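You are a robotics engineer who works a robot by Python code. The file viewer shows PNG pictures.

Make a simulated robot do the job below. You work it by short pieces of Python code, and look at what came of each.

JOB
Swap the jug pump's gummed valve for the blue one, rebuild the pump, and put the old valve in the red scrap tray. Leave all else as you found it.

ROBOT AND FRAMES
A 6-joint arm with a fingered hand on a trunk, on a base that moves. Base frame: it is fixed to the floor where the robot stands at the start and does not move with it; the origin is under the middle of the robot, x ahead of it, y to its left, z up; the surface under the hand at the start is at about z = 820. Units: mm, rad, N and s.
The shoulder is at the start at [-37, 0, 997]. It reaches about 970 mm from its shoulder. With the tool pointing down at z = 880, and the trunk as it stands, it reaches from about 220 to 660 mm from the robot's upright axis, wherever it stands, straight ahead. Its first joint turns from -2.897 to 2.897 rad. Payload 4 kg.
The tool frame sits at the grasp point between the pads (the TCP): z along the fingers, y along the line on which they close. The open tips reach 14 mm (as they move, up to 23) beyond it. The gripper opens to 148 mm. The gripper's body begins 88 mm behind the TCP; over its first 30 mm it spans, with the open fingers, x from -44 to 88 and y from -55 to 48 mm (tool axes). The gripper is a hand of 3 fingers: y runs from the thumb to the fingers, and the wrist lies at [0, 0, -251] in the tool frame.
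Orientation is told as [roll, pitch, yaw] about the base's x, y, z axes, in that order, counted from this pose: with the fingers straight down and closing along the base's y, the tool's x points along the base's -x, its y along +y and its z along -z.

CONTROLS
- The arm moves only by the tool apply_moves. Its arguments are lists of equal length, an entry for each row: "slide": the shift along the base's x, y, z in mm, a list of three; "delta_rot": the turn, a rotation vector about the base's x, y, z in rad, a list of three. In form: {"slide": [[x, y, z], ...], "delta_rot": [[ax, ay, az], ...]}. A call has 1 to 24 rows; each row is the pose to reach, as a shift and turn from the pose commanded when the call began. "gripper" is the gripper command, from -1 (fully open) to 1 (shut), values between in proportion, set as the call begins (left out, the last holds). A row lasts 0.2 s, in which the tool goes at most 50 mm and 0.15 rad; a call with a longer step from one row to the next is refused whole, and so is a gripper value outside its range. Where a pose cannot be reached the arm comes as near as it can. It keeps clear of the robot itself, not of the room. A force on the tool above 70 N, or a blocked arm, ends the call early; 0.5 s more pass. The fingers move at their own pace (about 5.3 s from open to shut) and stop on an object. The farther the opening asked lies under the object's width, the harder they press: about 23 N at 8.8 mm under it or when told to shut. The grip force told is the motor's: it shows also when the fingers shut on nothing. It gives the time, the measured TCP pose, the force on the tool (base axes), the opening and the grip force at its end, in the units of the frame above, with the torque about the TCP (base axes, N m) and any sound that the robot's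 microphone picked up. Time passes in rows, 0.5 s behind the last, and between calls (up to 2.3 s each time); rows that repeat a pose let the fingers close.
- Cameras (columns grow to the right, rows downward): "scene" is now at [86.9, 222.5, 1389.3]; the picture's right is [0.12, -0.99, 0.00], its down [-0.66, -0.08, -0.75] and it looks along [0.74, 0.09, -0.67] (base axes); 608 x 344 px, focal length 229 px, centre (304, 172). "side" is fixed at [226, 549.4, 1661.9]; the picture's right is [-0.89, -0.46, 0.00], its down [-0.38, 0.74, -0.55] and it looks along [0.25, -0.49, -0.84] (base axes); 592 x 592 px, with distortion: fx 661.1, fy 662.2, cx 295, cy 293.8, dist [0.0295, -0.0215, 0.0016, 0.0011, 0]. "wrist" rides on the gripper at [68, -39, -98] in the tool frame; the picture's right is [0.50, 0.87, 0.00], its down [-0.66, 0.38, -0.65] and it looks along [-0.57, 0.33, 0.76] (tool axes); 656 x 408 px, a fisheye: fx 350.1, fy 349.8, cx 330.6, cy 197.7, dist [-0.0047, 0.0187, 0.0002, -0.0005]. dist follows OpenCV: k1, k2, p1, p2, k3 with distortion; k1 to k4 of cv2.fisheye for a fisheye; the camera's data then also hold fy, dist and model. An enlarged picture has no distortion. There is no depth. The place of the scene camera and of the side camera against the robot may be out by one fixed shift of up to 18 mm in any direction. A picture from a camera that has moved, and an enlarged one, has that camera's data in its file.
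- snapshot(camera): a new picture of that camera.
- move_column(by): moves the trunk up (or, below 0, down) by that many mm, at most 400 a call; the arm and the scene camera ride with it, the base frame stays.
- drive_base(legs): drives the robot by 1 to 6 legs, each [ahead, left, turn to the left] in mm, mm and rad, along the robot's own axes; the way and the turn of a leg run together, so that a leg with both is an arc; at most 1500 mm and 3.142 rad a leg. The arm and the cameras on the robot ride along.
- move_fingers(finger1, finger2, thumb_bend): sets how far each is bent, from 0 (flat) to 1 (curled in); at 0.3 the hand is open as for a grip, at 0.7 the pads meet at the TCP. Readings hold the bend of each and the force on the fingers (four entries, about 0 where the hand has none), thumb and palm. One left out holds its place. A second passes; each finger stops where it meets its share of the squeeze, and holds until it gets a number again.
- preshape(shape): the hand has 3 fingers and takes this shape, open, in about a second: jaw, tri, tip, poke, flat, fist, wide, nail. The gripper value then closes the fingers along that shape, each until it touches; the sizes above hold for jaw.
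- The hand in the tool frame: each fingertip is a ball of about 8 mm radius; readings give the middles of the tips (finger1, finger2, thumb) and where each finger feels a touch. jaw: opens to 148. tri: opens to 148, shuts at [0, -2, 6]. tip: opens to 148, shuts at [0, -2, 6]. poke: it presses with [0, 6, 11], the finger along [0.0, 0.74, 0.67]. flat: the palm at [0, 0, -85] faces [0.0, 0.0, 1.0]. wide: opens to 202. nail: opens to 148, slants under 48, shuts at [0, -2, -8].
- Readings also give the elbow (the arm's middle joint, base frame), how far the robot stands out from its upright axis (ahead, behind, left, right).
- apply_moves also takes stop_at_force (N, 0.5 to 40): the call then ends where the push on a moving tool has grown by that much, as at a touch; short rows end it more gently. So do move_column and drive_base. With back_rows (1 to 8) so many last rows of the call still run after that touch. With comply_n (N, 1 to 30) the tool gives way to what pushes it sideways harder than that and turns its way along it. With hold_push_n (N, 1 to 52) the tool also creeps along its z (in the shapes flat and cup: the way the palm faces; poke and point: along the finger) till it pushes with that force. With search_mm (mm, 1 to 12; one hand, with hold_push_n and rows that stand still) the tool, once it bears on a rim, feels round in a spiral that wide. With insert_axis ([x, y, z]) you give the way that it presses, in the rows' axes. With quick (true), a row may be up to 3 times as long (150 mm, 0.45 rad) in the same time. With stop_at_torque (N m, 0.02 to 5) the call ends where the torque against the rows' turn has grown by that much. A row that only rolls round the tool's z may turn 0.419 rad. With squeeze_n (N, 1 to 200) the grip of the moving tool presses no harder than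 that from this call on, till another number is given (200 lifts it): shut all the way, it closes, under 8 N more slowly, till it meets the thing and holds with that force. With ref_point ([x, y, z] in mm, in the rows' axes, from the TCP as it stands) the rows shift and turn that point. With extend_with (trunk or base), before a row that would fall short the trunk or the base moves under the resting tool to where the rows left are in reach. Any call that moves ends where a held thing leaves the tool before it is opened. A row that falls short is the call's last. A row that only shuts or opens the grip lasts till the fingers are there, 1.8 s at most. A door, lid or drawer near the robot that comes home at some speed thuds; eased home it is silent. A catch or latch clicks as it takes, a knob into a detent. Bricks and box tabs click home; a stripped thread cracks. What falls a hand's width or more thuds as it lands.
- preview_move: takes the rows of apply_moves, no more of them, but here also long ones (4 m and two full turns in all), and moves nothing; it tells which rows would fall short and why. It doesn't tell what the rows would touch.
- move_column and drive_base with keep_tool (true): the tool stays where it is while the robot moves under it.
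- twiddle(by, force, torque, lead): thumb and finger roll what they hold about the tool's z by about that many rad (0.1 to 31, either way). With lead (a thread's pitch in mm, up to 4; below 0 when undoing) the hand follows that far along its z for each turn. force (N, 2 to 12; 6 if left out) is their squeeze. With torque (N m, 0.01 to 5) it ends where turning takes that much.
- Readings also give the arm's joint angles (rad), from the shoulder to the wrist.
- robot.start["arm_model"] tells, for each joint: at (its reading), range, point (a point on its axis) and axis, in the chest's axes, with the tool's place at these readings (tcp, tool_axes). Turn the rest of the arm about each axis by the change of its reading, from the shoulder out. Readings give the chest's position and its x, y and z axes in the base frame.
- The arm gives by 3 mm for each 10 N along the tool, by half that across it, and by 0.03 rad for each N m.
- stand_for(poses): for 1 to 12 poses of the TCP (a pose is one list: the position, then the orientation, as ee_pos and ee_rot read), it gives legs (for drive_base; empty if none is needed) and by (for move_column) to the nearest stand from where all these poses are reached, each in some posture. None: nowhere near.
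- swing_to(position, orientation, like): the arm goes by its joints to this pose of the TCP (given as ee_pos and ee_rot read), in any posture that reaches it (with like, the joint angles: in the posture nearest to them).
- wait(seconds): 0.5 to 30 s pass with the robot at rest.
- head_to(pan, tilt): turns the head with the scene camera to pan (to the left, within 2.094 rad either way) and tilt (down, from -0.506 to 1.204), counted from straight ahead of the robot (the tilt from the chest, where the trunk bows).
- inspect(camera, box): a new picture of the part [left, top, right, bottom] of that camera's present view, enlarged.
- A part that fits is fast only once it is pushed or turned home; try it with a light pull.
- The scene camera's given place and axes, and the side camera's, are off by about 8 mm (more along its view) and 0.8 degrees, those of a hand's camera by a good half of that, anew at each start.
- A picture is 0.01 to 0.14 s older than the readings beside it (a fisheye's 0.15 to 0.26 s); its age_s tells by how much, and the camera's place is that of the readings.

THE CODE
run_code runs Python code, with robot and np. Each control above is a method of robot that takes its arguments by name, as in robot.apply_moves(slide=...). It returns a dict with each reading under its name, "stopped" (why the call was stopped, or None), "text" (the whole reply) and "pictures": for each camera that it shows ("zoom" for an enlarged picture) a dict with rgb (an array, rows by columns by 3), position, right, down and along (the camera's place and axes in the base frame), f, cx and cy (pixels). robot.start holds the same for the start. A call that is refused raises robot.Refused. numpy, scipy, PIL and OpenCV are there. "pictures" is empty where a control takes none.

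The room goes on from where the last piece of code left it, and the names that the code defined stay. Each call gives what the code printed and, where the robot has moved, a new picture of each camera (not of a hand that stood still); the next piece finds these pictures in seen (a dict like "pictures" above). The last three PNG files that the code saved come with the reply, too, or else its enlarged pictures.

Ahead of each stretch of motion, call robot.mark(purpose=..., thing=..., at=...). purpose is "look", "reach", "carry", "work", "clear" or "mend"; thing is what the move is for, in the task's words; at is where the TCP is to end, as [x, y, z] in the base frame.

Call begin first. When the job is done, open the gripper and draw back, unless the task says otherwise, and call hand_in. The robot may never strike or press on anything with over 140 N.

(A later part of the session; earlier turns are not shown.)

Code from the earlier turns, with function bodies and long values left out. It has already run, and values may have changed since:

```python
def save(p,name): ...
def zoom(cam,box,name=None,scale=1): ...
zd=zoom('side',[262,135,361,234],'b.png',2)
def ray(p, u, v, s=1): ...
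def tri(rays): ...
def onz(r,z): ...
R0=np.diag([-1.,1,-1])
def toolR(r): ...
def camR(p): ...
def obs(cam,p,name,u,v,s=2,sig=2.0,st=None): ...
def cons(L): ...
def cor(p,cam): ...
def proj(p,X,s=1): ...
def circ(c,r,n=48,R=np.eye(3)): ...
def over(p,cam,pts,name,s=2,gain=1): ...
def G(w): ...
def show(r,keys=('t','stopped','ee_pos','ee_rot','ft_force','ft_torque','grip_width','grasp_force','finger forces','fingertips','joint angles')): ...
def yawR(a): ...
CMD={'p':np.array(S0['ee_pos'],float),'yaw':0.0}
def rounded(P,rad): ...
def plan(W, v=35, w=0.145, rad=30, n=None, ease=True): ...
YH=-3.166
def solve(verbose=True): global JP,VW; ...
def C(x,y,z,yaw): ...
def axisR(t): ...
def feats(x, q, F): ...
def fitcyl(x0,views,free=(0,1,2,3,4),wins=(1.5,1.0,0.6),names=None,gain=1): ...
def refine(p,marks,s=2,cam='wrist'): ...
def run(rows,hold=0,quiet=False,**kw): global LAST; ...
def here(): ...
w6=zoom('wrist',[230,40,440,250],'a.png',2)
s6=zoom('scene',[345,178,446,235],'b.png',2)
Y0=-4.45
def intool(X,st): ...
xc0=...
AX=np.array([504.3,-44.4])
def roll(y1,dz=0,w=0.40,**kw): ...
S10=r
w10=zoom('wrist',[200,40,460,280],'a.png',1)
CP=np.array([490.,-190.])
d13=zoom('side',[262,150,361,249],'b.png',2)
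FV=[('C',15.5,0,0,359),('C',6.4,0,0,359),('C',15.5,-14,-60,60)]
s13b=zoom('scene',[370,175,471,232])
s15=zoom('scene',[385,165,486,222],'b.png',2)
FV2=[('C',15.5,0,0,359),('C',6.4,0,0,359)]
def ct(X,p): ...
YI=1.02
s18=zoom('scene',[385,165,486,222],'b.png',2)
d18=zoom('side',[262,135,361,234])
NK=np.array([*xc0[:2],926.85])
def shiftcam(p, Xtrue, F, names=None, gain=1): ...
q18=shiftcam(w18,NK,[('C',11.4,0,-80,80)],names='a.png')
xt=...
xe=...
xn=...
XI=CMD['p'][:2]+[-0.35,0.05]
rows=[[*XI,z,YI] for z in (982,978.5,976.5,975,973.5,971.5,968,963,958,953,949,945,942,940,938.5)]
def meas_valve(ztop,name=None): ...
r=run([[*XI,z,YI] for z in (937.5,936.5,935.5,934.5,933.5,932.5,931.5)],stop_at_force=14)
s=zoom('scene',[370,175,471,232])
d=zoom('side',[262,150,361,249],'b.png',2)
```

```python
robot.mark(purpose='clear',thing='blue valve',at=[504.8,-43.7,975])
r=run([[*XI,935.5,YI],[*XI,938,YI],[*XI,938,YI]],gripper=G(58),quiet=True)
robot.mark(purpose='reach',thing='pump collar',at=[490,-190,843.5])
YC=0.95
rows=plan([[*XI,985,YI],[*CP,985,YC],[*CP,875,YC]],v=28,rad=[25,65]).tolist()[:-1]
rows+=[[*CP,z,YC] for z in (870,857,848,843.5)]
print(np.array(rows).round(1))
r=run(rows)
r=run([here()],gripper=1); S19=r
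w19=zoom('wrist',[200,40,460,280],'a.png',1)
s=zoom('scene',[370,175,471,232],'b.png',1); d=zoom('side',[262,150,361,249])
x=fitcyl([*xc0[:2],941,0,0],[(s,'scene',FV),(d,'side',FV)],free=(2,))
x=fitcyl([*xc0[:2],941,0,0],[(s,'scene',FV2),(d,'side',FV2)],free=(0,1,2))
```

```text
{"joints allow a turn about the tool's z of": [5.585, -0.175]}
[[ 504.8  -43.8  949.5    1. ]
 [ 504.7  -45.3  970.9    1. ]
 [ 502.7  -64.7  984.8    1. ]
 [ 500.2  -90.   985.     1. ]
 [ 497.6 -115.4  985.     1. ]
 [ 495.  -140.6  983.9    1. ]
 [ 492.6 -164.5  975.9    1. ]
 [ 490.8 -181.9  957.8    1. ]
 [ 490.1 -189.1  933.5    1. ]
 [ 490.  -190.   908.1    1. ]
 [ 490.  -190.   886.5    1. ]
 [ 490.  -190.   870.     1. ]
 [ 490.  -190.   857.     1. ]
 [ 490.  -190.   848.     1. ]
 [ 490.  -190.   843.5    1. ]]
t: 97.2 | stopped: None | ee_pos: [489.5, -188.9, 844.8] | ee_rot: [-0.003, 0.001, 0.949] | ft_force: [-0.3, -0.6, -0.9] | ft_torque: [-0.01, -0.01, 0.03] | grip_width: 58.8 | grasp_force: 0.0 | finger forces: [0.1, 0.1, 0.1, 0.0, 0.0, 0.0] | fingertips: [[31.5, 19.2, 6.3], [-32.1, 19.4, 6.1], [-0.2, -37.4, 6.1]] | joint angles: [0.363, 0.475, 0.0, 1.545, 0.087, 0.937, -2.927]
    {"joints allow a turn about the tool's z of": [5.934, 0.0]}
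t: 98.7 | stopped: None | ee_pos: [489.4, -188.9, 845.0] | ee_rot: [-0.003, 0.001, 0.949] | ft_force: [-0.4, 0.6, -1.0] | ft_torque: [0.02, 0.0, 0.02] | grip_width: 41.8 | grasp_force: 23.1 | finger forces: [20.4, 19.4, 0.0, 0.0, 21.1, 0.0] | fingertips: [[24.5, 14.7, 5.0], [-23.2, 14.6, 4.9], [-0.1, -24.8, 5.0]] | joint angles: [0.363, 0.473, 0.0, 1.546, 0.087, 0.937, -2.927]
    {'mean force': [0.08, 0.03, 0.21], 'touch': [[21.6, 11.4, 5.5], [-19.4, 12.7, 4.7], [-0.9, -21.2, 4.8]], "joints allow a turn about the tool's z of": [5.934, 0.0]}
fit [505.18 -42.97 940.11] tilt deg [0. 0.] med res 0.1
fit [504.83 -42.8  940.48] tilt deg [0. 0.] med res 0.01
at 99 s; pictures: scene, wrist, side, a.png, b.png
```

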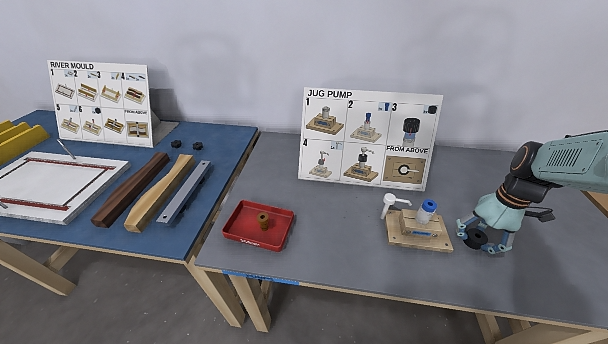

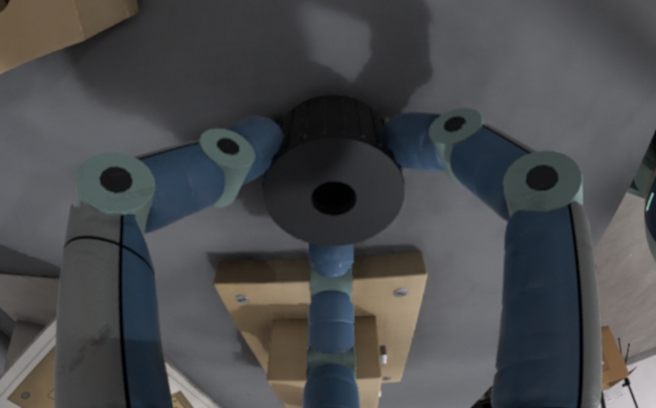

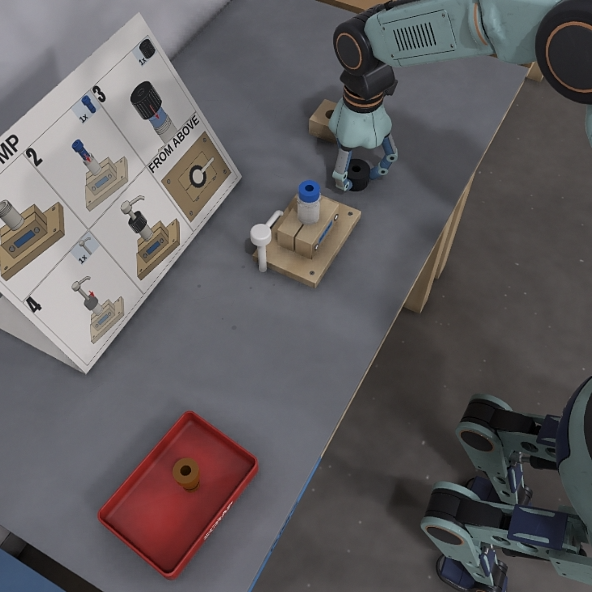

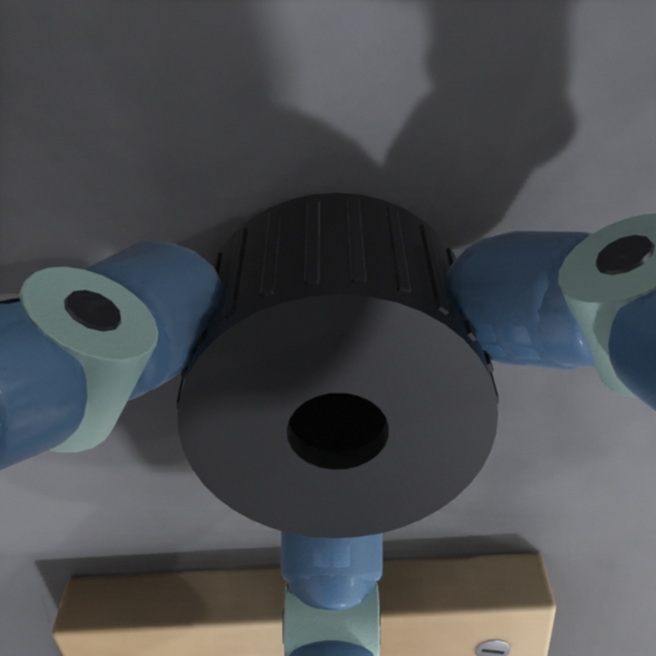

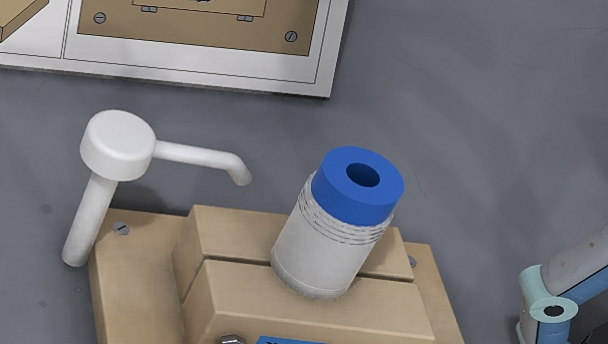

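```python
def colt(w,st,dz=6):
    x=fitcyl([*(np.array(st['ee_pos'])+[0,0,dz]),0,0],[(w,'wrist',[('C',23.2,0,0,359),('C',7.25,0,0,359)])],free=(0,1,2),wins=(3,2,1,0.6)); return ct(x[:3],w)
t10,t19=colt(w10,S10),colt(w19,S19); print(t10,t19)
robot.mark(purpose='carry',thing='pump collar',at=[504.5,-44,948])
Y1=1.28; e=(t19-t10)*[1,1,0]; eb=yawR(Y1).as_matrix()@R0@e; print(eb)
XC=np.array([504.6,-44.1])-eb[:2]
rows=plan([[*CP,992,YC],[*XC,992,Y1],[*XC,970,Y1]],v=28,rad=[65,18]); rows[:,3]=np.minimum(rows[:,3],YC+(Y1-YC)*(rows[:,1]+190)/(XC[1]+190)); print(rows.round(2))
r=run(rows,hold=1); S20=r
w20=zoom('wrist',[200,20,460,260],'a.png',1); s20=zoom('scene',[380,170,481,227],'b.png',2); d20=zoom('side',[262,135,361,234])
FCT=[('C',23.2,0,0,359),('C',7.25,0,0,359),('C',23.2,-30,-60,60)]
x=fitcyl([*xc0[:2],r['ee_pos'][2]+7,0,0],[(s20,'scene',FCT),(d20,'side',FCT)],free=(0,1,2),wins=(3,2,1,.6),names='c.png',gain=1.6)
xr=fitcyl(xc0,[(s6,'scene',FCT),(zd,'side',[('C',23.2,0,-130,130),('C',23.2,-30,-70,70)])],free=(0,1,2)); print(x[:3]-xr[:3])
```

```text
fit [505.25 -44.82 948.9 ] tilt deg [0. 0.] med res 0.07
fit [ 489.07 -189.55  854.39] tilt deg [0. 0.] med res 0.09
[ 0.399  0.13  -7.666] [ 1.011  1.045 -9.306]
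[-1.052 -0.324  0.   ]
[[ 490.   -190.    855.65    0.95]
 [ 490.   -190.    878.6     0.95]
 [ 490.   -190.    905.6     0.95]
 [ 490.02 -189.79  932.6     0.95]
 [ 490.57 -184.66  958.97    0.96]
 [ 492.29 -168.65  980.22    1.  ]
 [ 494.92 -144.01  990.35    1.05]
 [ 497.79 -117.26  992.      1.11]
 [ 500.66  -90.41  992.      1.17]
 [ 503.53  -63.56  992.      1.24]
 [ 505.52  -44.97  982.02    1.28]
 [ 505.65  -43.78  970.      1.28]]
t: 101.8 | stopped: None | ee_pos: [506.3, -42.4, 969.7] | ee_rot: [0.003, -0.003, 1.276] | ft_force: [-0.2, 0.2, -0.2] | ft_torque: [0.03, 0.02, -0.05] | grip_width: 41.3 | grasp_force: 23.5 | finger forces: [20.3, 20.8, 0.1, 0.1, 20.7, 0.0] | fingertips: [[23.7, 14.2, 4.4], [-23.5, 14.5, 5.5], [0.3, -26.1, 5.2]] | joint angles: [0.089, 0.291, 0.0, 1.447, 0.023, 1.206, -2.943]
    {'touch': [[20.8, 11.9, 5.4], [-19.1, 12.4, 4.7], [-0.8, -20.5, 5.3]], "joints allow a turn about the tool's z of": [5.934, 0.0]}
fit [505.23 -42.06 978.6 ] tilt deg [0. 0.] med res 0.06
fit [505.3  -43.11 944.41] tilt deg [0. 0.] med res 0.07
[-0.066  1.054 34.19 ]
at 102 s; pictures: scene, wrist, side, a.png, b.png, c.png
```

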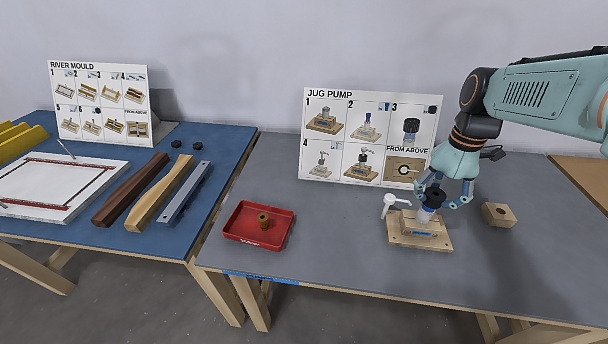

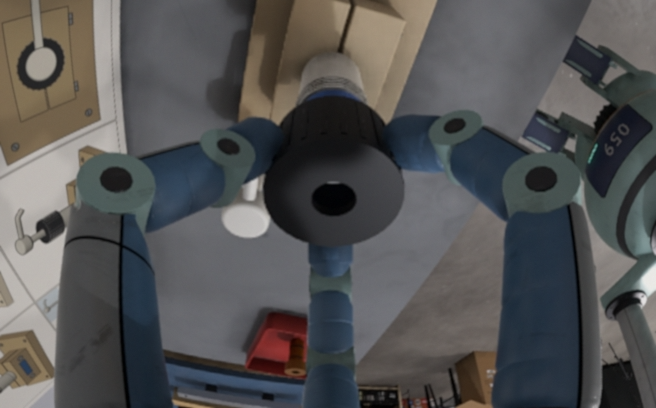

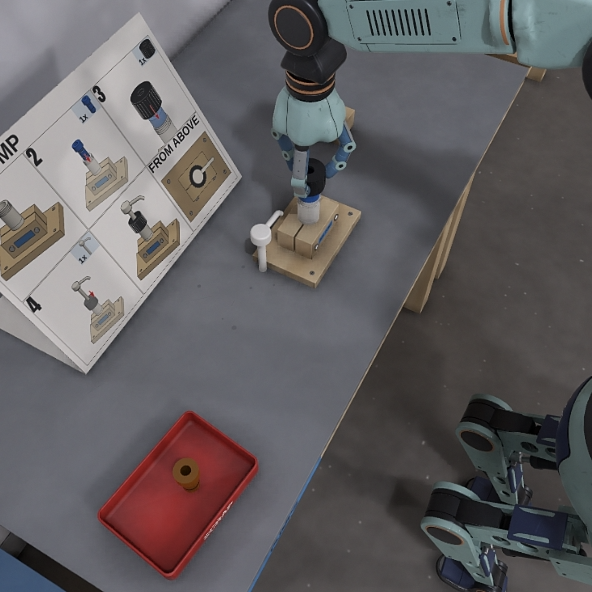

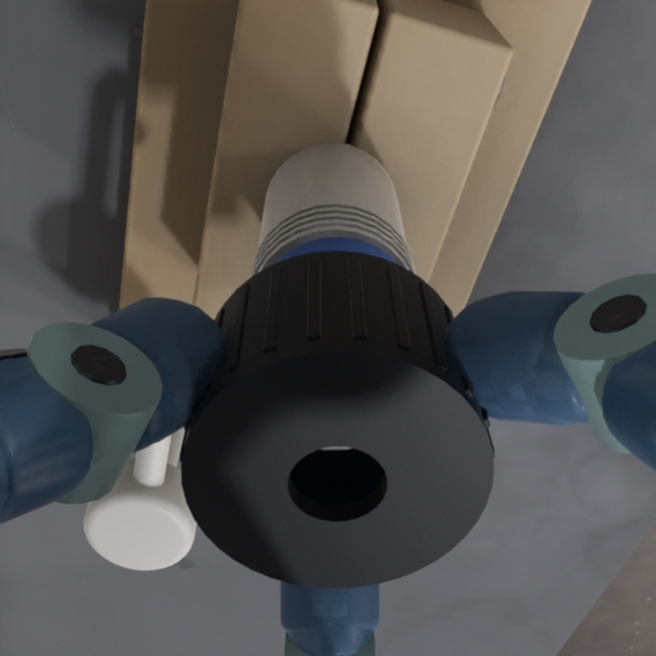

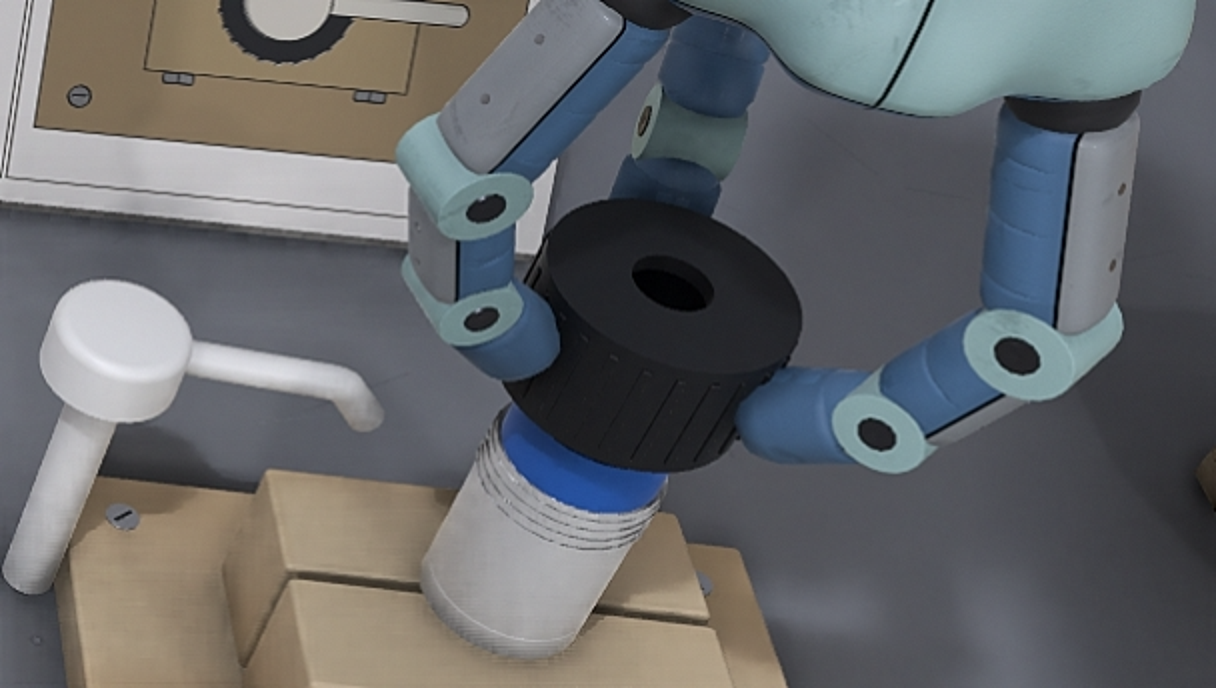

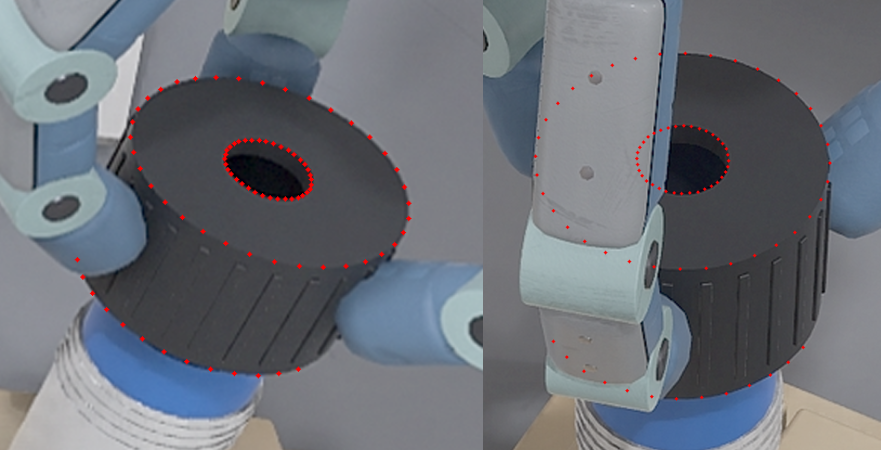

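```python
XC=CMD['p'][:2]+[0,-0.9]
r=run([[*XC,z,Y1] for z in (966,961,956,952,949,947,945.7,944.5,943.5,942.5,941.5,940.5)],stop_at_force=4); print(CMD)
def meas_col(ztop,name='b.png',free=(0,1,2)):
    s=zoom('scene',[370,175,471,232],name,2); d=zoom('side',[262,135,361,234])
    return fitcyl([*xc0[:2],ztop,0,0],[(s,'scene',FCT),(d,'side',FCT)],free=free,wins=(3,2,1,.6))
x=meas_col(r['ee_pos'][2]+8.6,free=(0,1,2,3,4))
```

```text
t: 104.5 | stopped: stopped in row 11: the force on the tool changed by as much as was asked; the commanded pose now lies on the row's line, as far along as the tool got | ee_pos: [505.9, -44.0, 945.3] | ee_rot: [0.002, -0.003, 1.276] | ft_force: [1.1, -0.7, 1.2] | ft_torque: [0.03, -0.01, -0.02] | grip_width: 41.5 | grasp_force: 23.0 | finger forces: [21.4, 21.6, 0.0, 0.0, 21.9, 0.0] | fingertips: [[23.7, 14.2, 4.4], [-22.5, 13.8, 5.7], [0.3, -26.1, 5.2]] | joint angles: [0.089, 0.311, 0.0, 1.492, 0.024, 1.143, -2.944]
    {'touch': [[19.5, 12.2, 4.0], [-19.1, 11.9, 4.5], [-0.9, -21.2, 5.1]], "joints allow a turn about the tool's z of": [5.934, 0.0]}
{'p': array([505.652, -44.676, 945.3  ]), 'yaw': 1.28}
fit [505.2  -43.05 953.53] tilt deg [ 0.03 -0.06] med res 0.09
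at 104 s; pictures: scene, wrist, side, b.png
```

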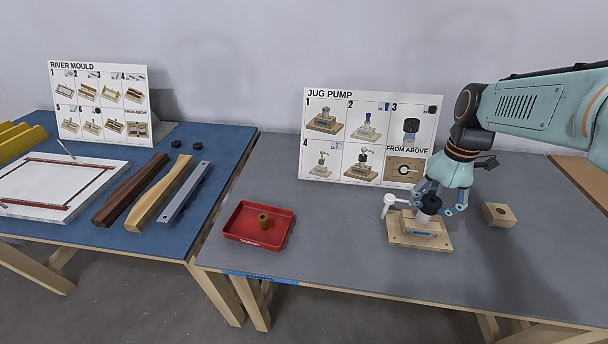

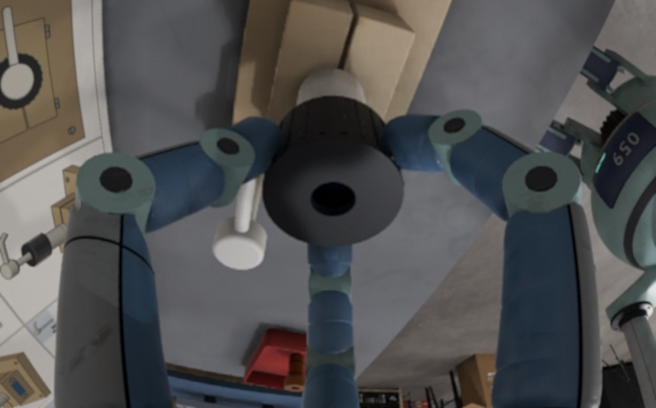

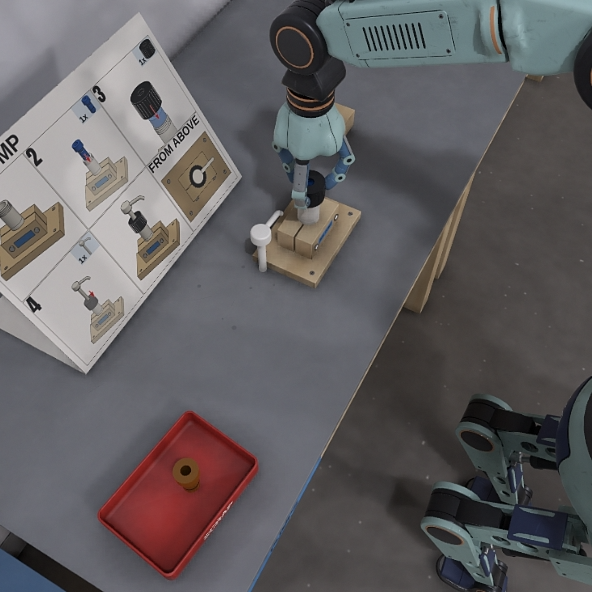

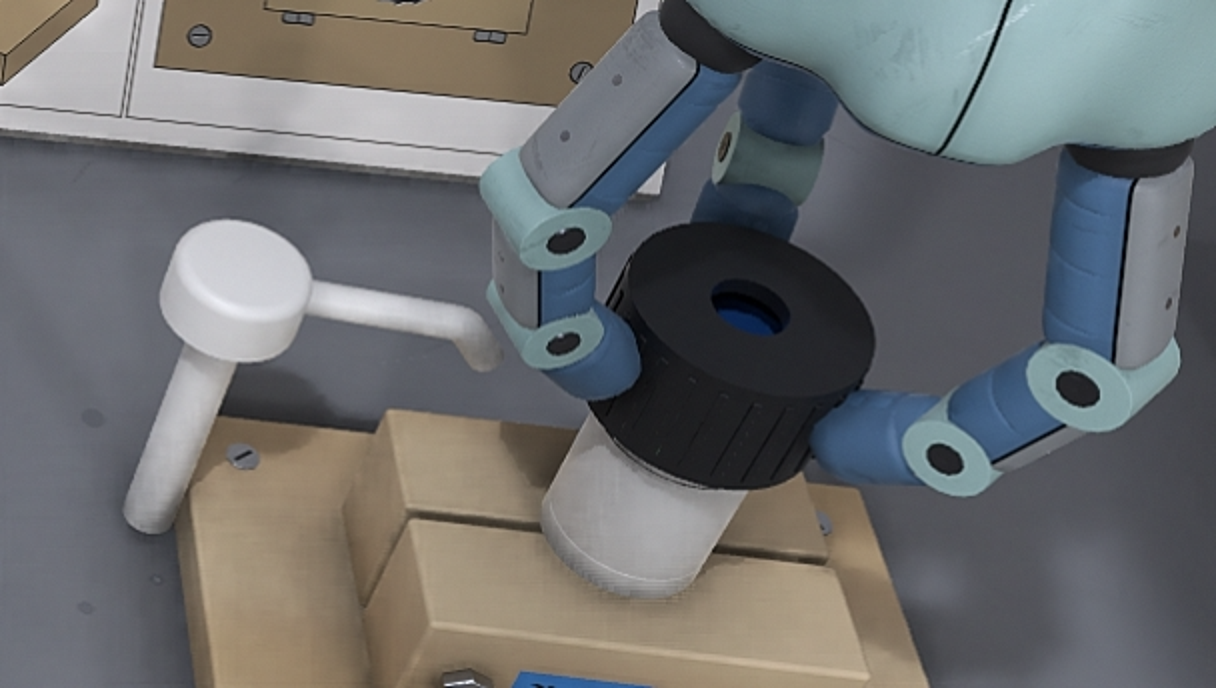

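```python
robot.mark(purpose='work',thing='pump collar',at=[504.5,-44.4,936])
AXC=np.array([504.6,-44.6]); z0=CMD['p'][2]
ys=np.r_[Y1-np.array([0.05,0.17,0.37]),np.linspace(Y1-0.37,Y0+0.15,15)[1:],Y0]
def srow(y):
    a=Y1-y; c=AXC+(XC+eb[:2]-AXC)*max(0,1-a/1.5)
    return [*(c-(yawR(y).as_matrix()@R0@e)[:2]),z0-1.1*min(1,a/0.17)-a*3/2/np.pi,y]
rows=np.array([srow(y) for y in ys])
try: r=run(rows,stop_at_torque=0.3)
except robot.Refused as ex:
    print(ex); rows[:,:2]=AXC; r=run(rows,stop_at_torque=0.3)
print(CMD); x=meas_col(950.9,free=(0,1,2,3,4))
```

```text
t: 108.4 | stopped: None | ee_pos: [505.9, -42.3, 941.2] | ee_rot: [-0.003, -0.001, 1.833] | ft_force: [0.4, 0.3, -0.7] | ft_torque: [0.05, -0.04, 0.04] | grip_width: 41.4 | grasp_force: 22.7 | finger forces: [20.2, 22.3, 0.0, 0.1, 21.3, 0.0] | fingertips: [[24.3, 13.8, 4.2], [-24.4, 14.0, 4.9], [0.3, -26.1, 5.2]] | joint angles: [0.087, 0.309, 0.0, 1.503, 0.023, 1.129, 2.784]
    {'touch': [[19.3, 12.0, 3.4], [-19.3, 11.8, 5.1], [-0.9, -21.0, 5.4]], "joints allow a turn about the tool's z of": [0.175, -5.76]}
{'p': array([505.325, -43.771, 941.464]), 'yaw': -4.45}
fit [505.36 -43.07 950.75] tilt deg [0.31 0.12] med res 0.05
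at 108 s; pictures: scene, wrist, side, b.png
```

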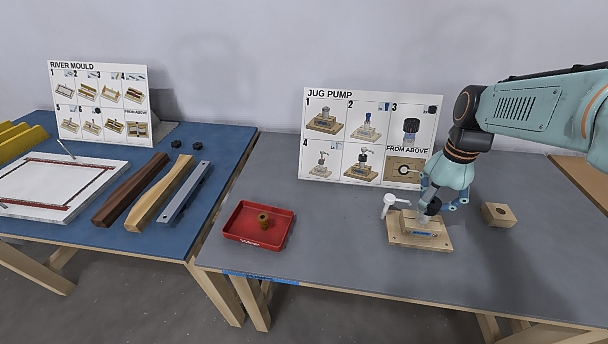

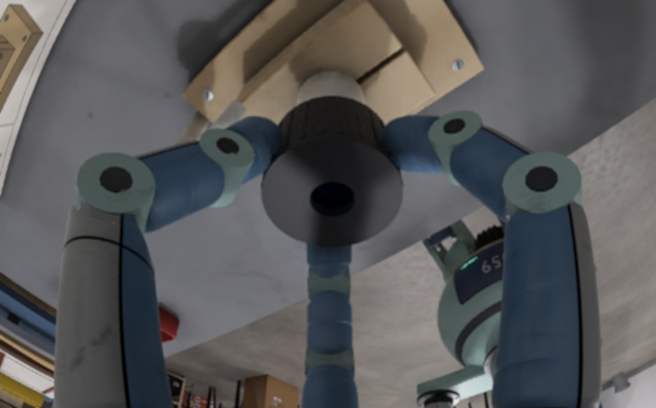

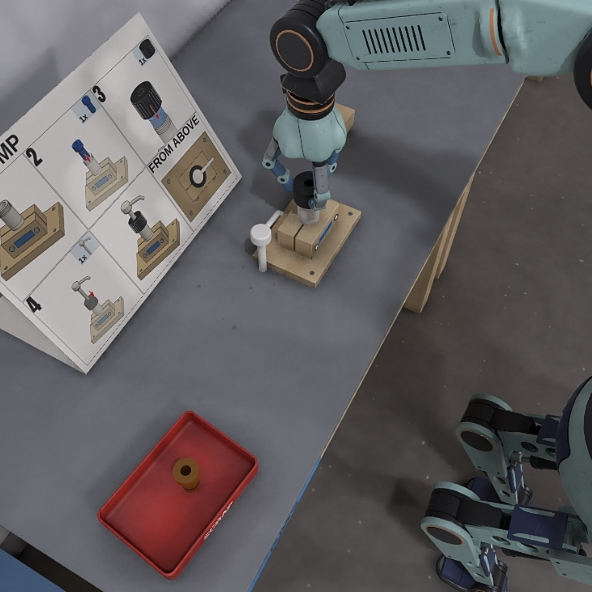

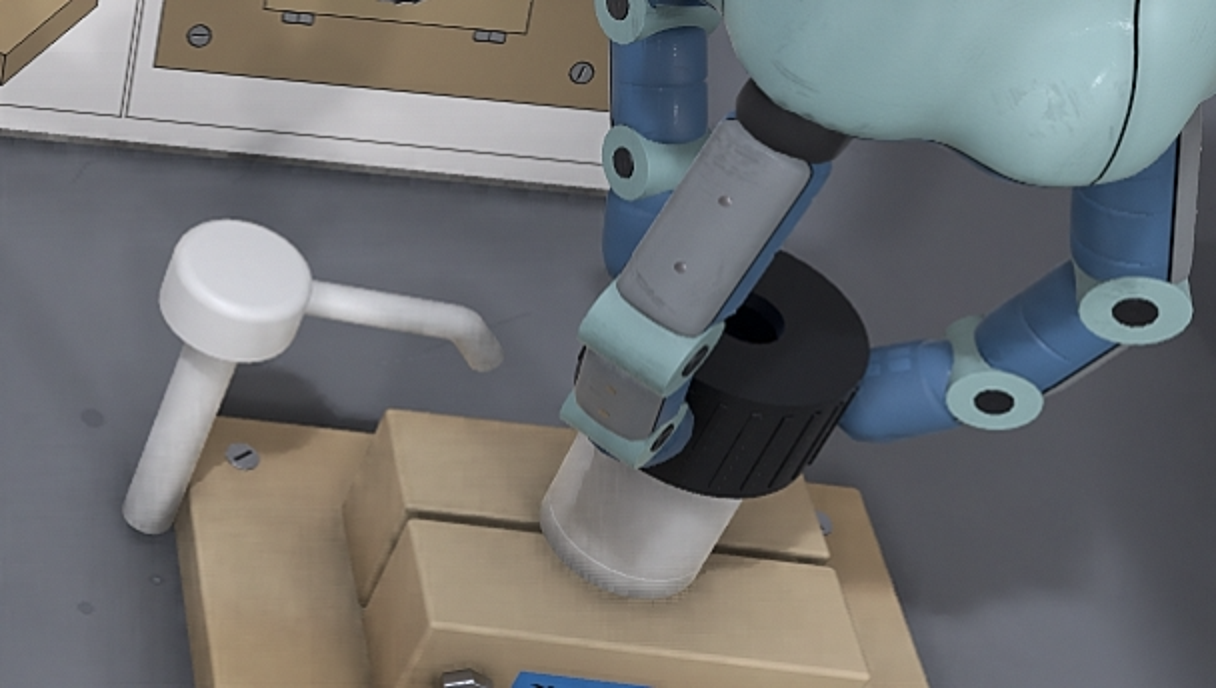

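```python
def regrip(y1,z):
    c=CMD['p'].copy(); rows=np.array([here()]*3+list(plan([[*AX,z,y1]],w=0.41)))
    run(rows,gripper=G(55),quiet=True)
    r=run([here()],gripper=1); assert r['grasp_force']>15
for z,top in ((942.5,948.0),(939.8,945.3)):
    regrip(Y1,z)
    r=roll(Y0,dz=-3.1,stop_at_torque=0.3); x=meas_col(top); print(CMD)
    if r['stopped']: break
```

```text
{"joints allow a turn about the tool's z of": [5.934, 0.0]}
t: 114.5 | stopped: None | ee_pos: [504.2, -43.5, 941.7] | ee_rot: [0.004, -0.003, 1.278] | ft_force: [-0.9, 0.8, 0.3] | ft_torque: [-0.02, -0.02, -0.07] | grip_width: 39.2 | grasp_force: 16.6 | finger forces: [14.6, 15.1, 0.1, 0.0, 14.3, 0.0] | fingertips: [[24.2, 14.0, 4.3], [-23.7, 13.5, 5.7], [0.1, -27.0, 6.4]] | joint angles: [0.089, 0.311, 0.0, 1.501, 0.023, 1.136, -2.946]
    {'mean force': [-0.04, 0.02, -0.01], 'touch': [[19.6, 11.1, 6.0], [-19.0, 11.4, 5.4], [-0.1, -21.9, 6.5]], "joints allow a turn about the tool's z of": [5.934, 0.0]}
t: 118.2 | stopped: None | ee_pos: [505.8, -43.8, 938.2] | ee_rot: [0.0, -0.003, 1.836] | ft_force: [0.3, 1.7, 0.3] | ft_torque: [-0.01, 0.06, 0.06] | grip_width: 39.8 | grasp_force: 22.7 | finger forces: [20.5, 23.4, 0.0, 0.0, 22.1, 0.0] | fingertips: [[23.0, 14.2, 5.1], [-24.5, 13.4, 5.9], [-0.6, -26.3, 4.4]] | joint angles: [0.089, 0.312, 0.0, 1.508, 0.024, 1.122, 2.779]
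    {'touch': [[19.4, 10.9, 5.8], [-19.0, 10.7, 6.0], [0.3, -22.1, 5.0]], "joints allow a turn about the tool's z of": [0.175, -5.76]}
fit [505.4  -43.23 947.83] tilt deg [0. 0.] med res 0.06
{'p': array([504.3, -44.4, 939.4]), 'yaw': -4.45}
    {"joints allow a turn about the tool's z of": [5.934, 0.0]}
t: 124.9 | stopped: None | ee_pos: [506.3, -44.0, 938.3] | ee_rot: [0.004, -0.001, 1.276] | ft_force: [0.5, -0.2, -2.5] | ft_torque: [-0.01, 0.01, -0.01] | grip_width: 41.2 | grasp_force: 23.2 | finger forces: [19.8, 19.7, 0.0, 0.0, 19.2, 0.0] | fingertips: [[24.1, 13.7, 4.6], [-24.0, 13.5, 5.3], [-0.3, -26.1, 5.0]] | joint angles: [0.089, 0.314, 0.0, 1.504, 0.021, 1.127, -2.943]
    {'mean force': [-0.04, -0.17, 0.06], 'touch': [[20.7, 10.6, 5.4], [-19.1, 10.9, 4.8], [-0.4, -22.8, 4.3]], "joints allow a turn about the tool's z of": [5.934, 0.0]}
t: 128.5 | stopped: None | ee_pos: [504.9, -42.9, 935.9] | ee_rot: [0.001, -0.006, 1.83] | ft_force: [-1.6, 1.4, -1.2] | ft_torque: [0.05, 0.01, 0.02] | grip_width: 40.4 | grasp_force: 22.6 | finger forces: [19.7, 21.6, 0.0, 0.0, 18.9, 0.0] | fingertips: [[23.6, 14.3, 4.6], [-24.6, 12.7, 4.2], [-0.3, -26.1, 5.0]] | joint angles: [0.089, 0.318, 0.0, 1.508, 0.024, 1.122, 2.782]
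    {'touch': [[18.4, 11.1, 5.3], [-19.4, 11.1, 5.4], [0.1, -22.7, 4.5]], "joints allow a turn about the tool's z of": [0.175, -5.76]}
fit [505.44 -43.26 945.  ] tilt deg [0. 0.] med res 0.05
{'p': array([504.3, -44.4, 936.7]), 'yaw': -4.45}
at 128 s; pictures: scene, wrist, side, b.png
```

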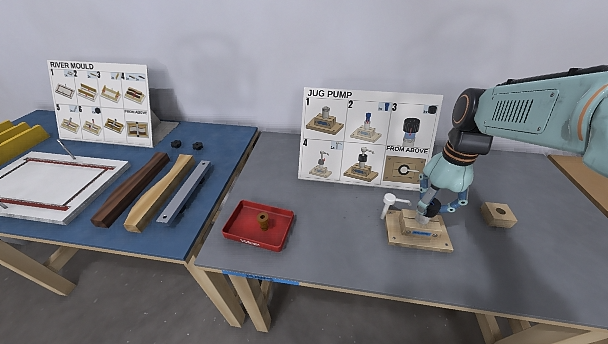

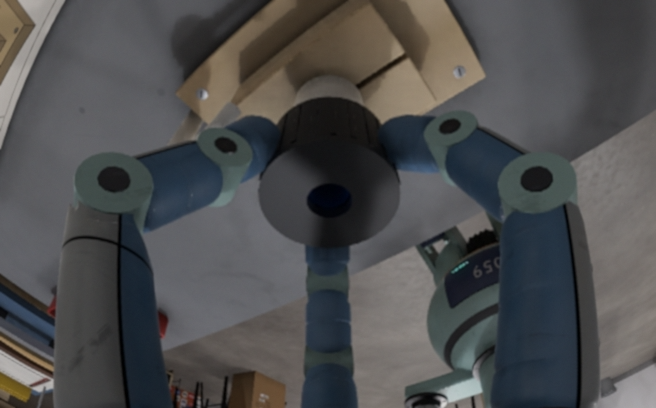

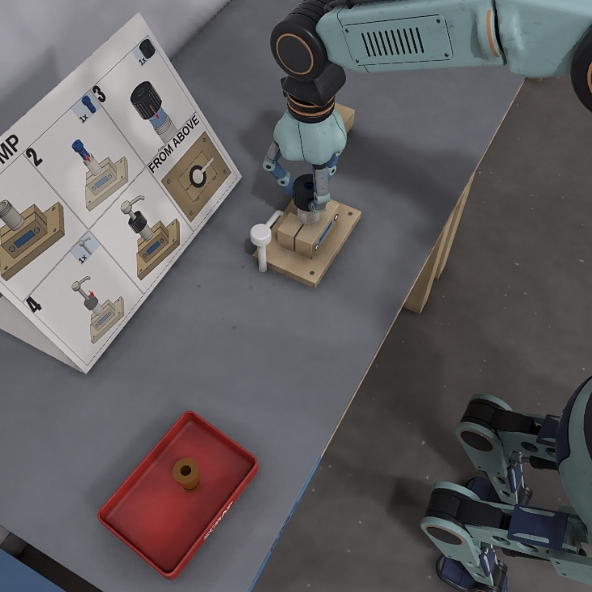

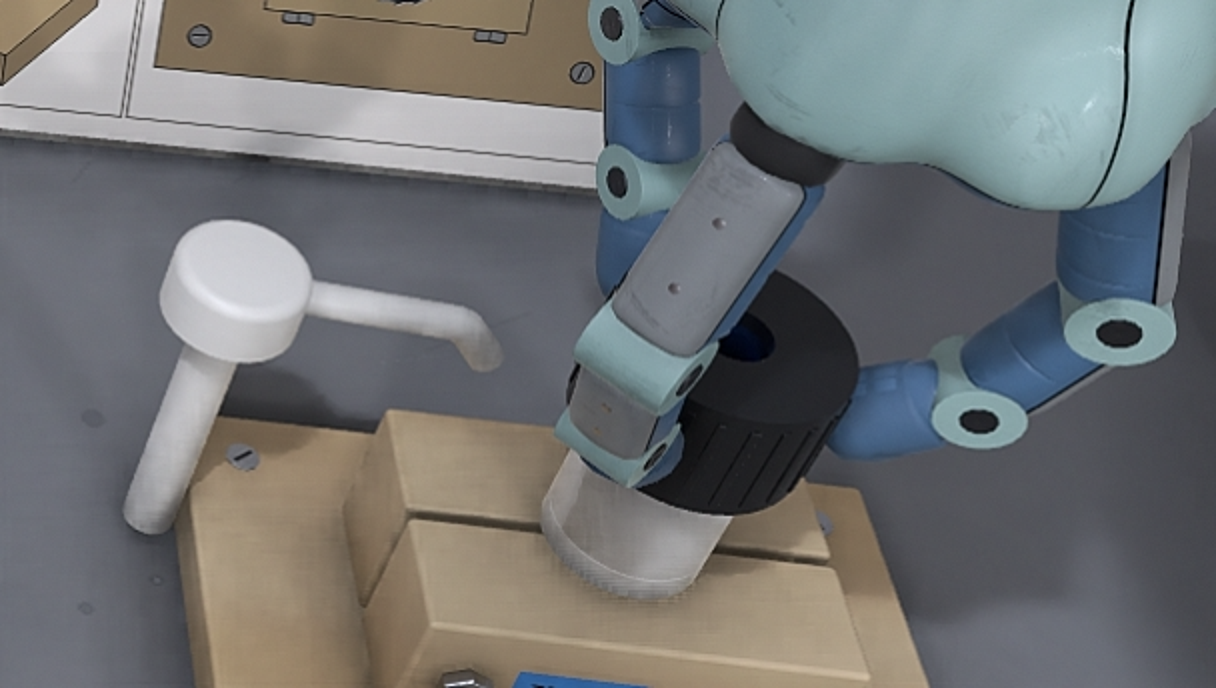

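```python
YS=-1.55
regrip(YS,937.0)
w21=zoom('wrist',[200,40,460,280],'a.png',1)
aa=np.r_[0.12,0.37,0.62,0.85,1.03,1.17,np.arange(1.27,2.5,0.07)][:24]
r=run([[*AX,937.0-0.3-a*3/2/np.pi,YS-a] for a in aa],stop_at_torque=0.3); print(CMD, YS-CMD['yaw'])
x=meas_col(944.4); w22=zoom('wrist',[200,40,460,280],'c.png',1)
```

```text
{"joints allow a turn about the tool's z of": [3.142, -2.793]}
t: 134.0 | stopped: None | ee_pos: [505.2, -44.6, 935.6] | ee_rot: [0.001, 0.003, -1.55] | ft_force: [-0.6, 0.7, 0.2] | ft_torque: [-0.02, 0.0, 0.0] | grip_width: 41.6 | grasp_force: 23.5 | finger forces: [19.4, 19.2, 0.1, 0.1, 20.3, 0.0] | fingertips: [[24.0, 14.0, 5.0], [-22.6, 12.6, 5.2], [-0.2, -28.2, 4.7]] | joint angles: [0.091, 0.316, 0.0, 1.513, 0.024, 1.114, -0.12]
    {'mean force': [-0.2, 0.19, 0.28], 'touch': [[20.7, 11.7, 4.6], [-19.1, 10.2, 4.8], [1.1, -23.4, 6.1]], "joints allow a turn about the tool's z of": [3.142, -2.793]}
t: 138.8 | stopped: stopped in row 20: the torque grew by the amount asked; the commanded pose is now the measured one | ee_pos: [503.2, -44.0, 933.8] | ee_rot: [0.003, -0.001, 2.604] | ft_force: [-1.7, 0.0, -0.7] | ft_torque: [-0.05, -0.04, 0.28] | grip_width: 42.1 | grasp_force: 23.4 | finger forces: [22.6, 19.6, 0.1, 0.0, 21.6, 0.0] | fingertips: [[25.5, 12.9, 3.7], [-21.7, 13.9, 5.0], [-0.2, -28.2, 4.7]] | joint angles: [0.084, 0.312, 0.0, 1.52, 0.012, 1.112, 2.021]
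    {'touch': [[21.2, 12.2, 5.2], [-17.3, 11.2, 5.2], [1.2, -23.6, 5.1]], "joints allow a turn about the tool's z of": [0.873, -4.887]}
{'p': array([503.2, -44. , 933.8]), 'yaw': -3.679185307179586} 2.1291853071795863
fit [505.37 -43.25 944.06] tilt deg [0. 0.] med res 0.09
at 139 s; pictures: scene, wrist, side, a.png, b.png, c.png
```

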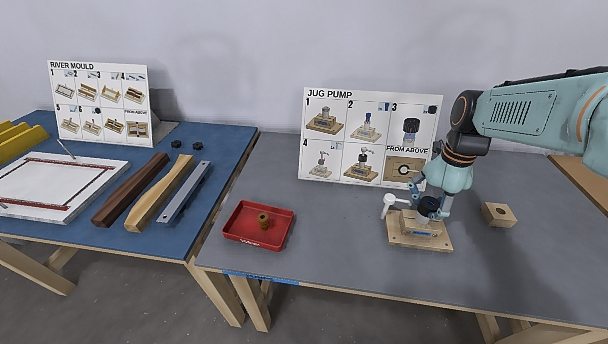

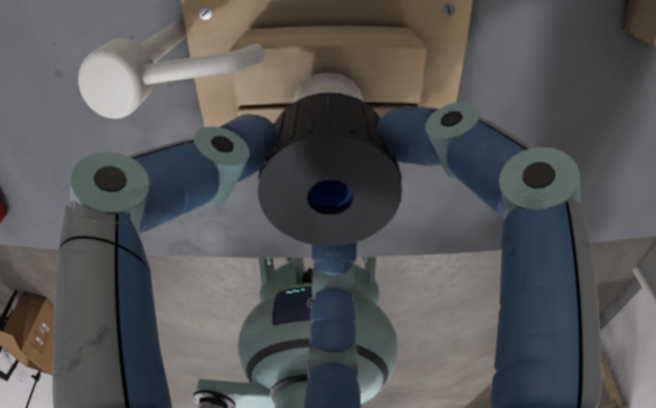

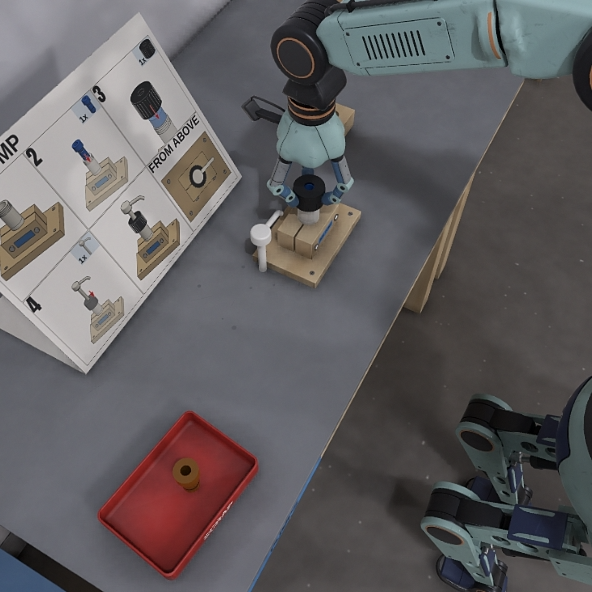

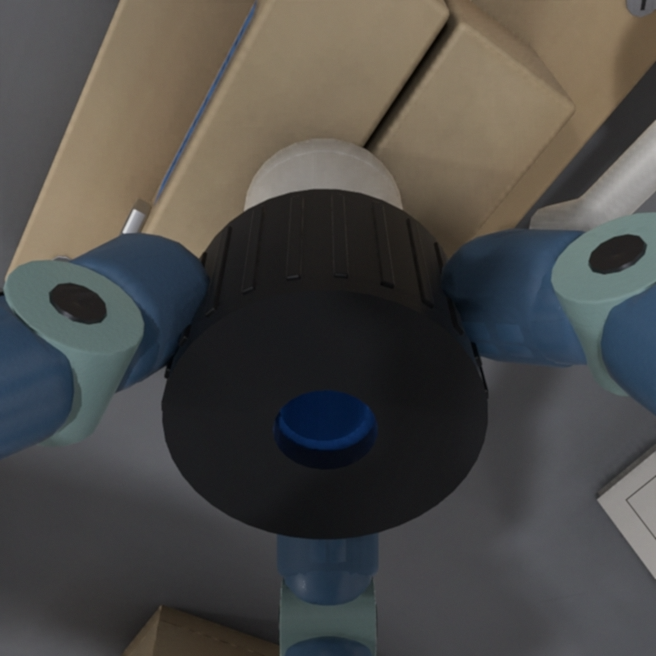

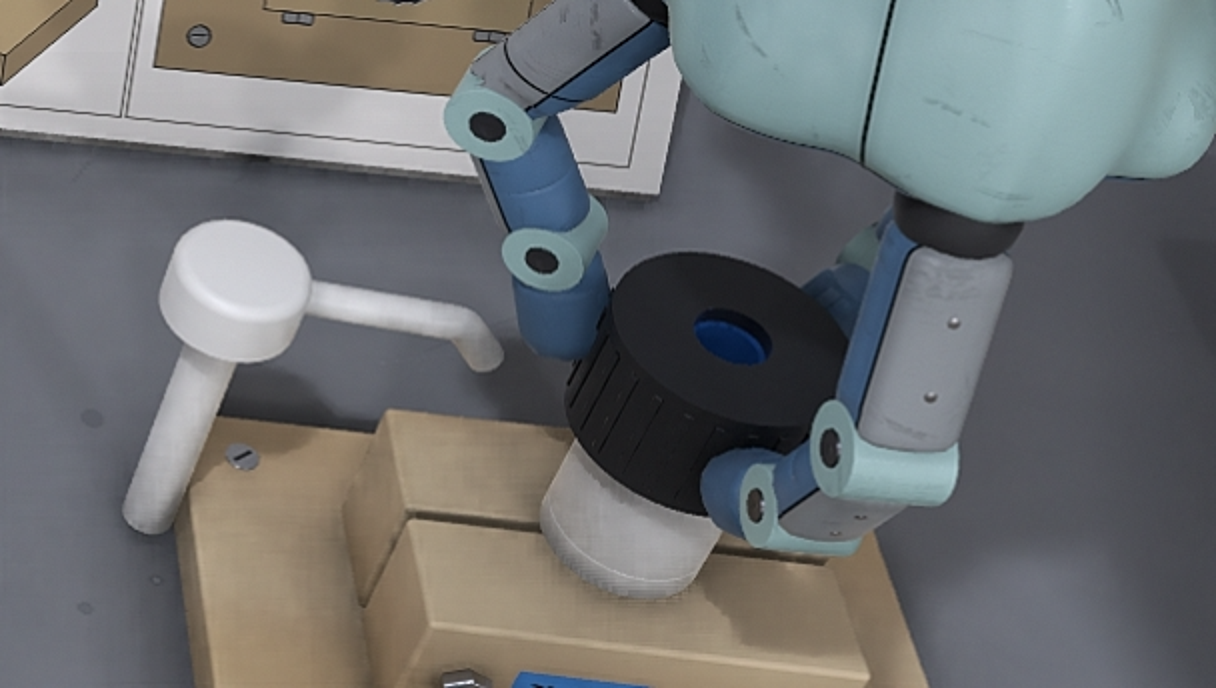

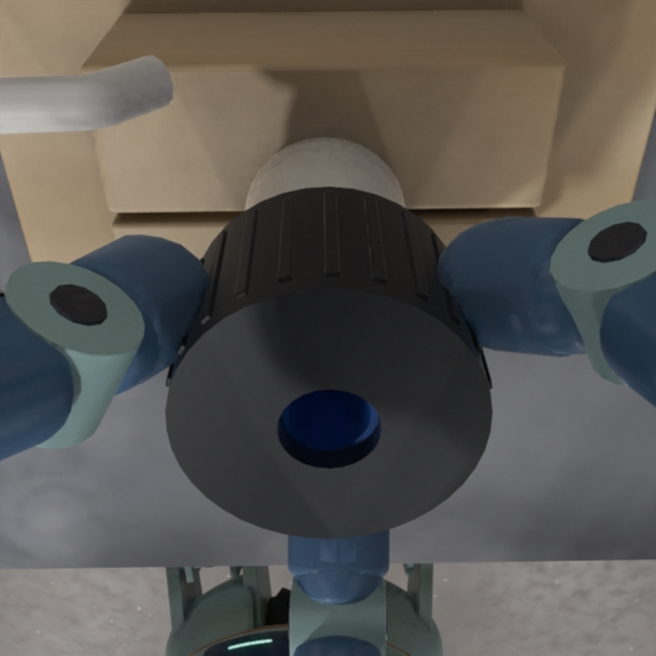

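```python
robot.mark(purpose='clear',thing='pump collar',at=[504,-44,980])
r=run([here()],gripper=G(55),quiet=True)
robot.mark(purpose='reach',thing='pump head',at=[539,42,912])
y=CMD['yaw']; PP=np.array([539.3,41.3])
rows=plan([[*CMD['p'][:2],984,y+0.08],[*PP,984,YH-0.05],[*PP,945,YH]],v=20,rad=[20,25]).tolist()[:-1]+[[*PP,z,YH] for z in (940,928,918,912.3)]
print(np.array(rows).round(1))
r=run(rows); S23=r
w23=zoom('wrist',[230,40,440,250],'a.png',1)
FP=[('L',6,3,45),('C',15,76.3,-60,60),('L',15,78,87),('C',14.5,90.7,120,240)]
xa=fitcyl([541,42,821.5,0,0],[(w6,'wrist',FP)],free=(0,1,2),wins=(3,2,1,.6),names='b.png')
xb=fitcyl([541,42,821.5,0,0],[(w23,'wrist',FP)],free=(0,1,2),wins=(3,2,1,.6),names='c.png')
print(ct(xa[:3]+[0,0,84],w6),ct(xb[:3]+[0,0,84],w23))
```

```text
{'mean force': [-0.26, 0.03, 0.1], "joints allow a turn about the tool's z of": [0.873, -4.887]}
[[503.2 -44.  942.4  -3.7]
 [503.2 -44.  958.7  -3.6]
 [504.6 -40.8 977.2  -3.6]
 [511.2 -25.  984.   -3.5]
 [518.7  -7.4 984.   -3.4]
 [526.2  10.3 984.   -3.4]
 [533.6  27.8 982.6  -3.3]
 [538.7  39.9 969.8  -3.2]
 [539.3  41.3 953.6  -3.2]
 [539.3  41.3 940.   -3.2]
 [539.3  41.3 928.   -3.2]
 [539.3  41.3 918.   -3.2]
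 [539.3  41.3 912.3  -3.2]]
t: 143.1 | stopped: None | ee_pos: [540.5, 41.3, 914.3] | ee_rot: [0.008, -0.003, 3.11] | ft_force: [-0.3, 0.8, 0.5] | ft_torque: [0.02, -0.01, 0.02] | grip_width: 56.8 | grasp_force: 0.0 | finger forces: [0.1, 0.1, 0.1, 0.0, 0.0, 0.0] | fingertips: [[30.6, 18.5, 5.6], [-30.2, 18.5, 6.1], [-0.6, -35.5, 4.8]] | joint angles: [-0.082, 0.431, 0.0, 1.382, -0.026, 1.134, 1.693]
    {"joints allow a turn about the tool's z of": [1.222, -4.712]}
code16:16: RuntimeWarning: invalid value encountered in divide
  u=proj(q,P);t=proj(q,P+0.1*T)-u;t/=np.linalg.norm(t,axis=1)[:,None]
fit [540.98  41.39 824.57] tilt deg [0. 0.] med res 0.11
fit [541.09  41.86 826.54] tilt deg [0. 0.] med res 0.12
[ 1.128 -0.683  2.396] [0.992 0.042 3.999]
at 143 s; pictures: scene, wrist, side, a.png, b.png, c.png
```

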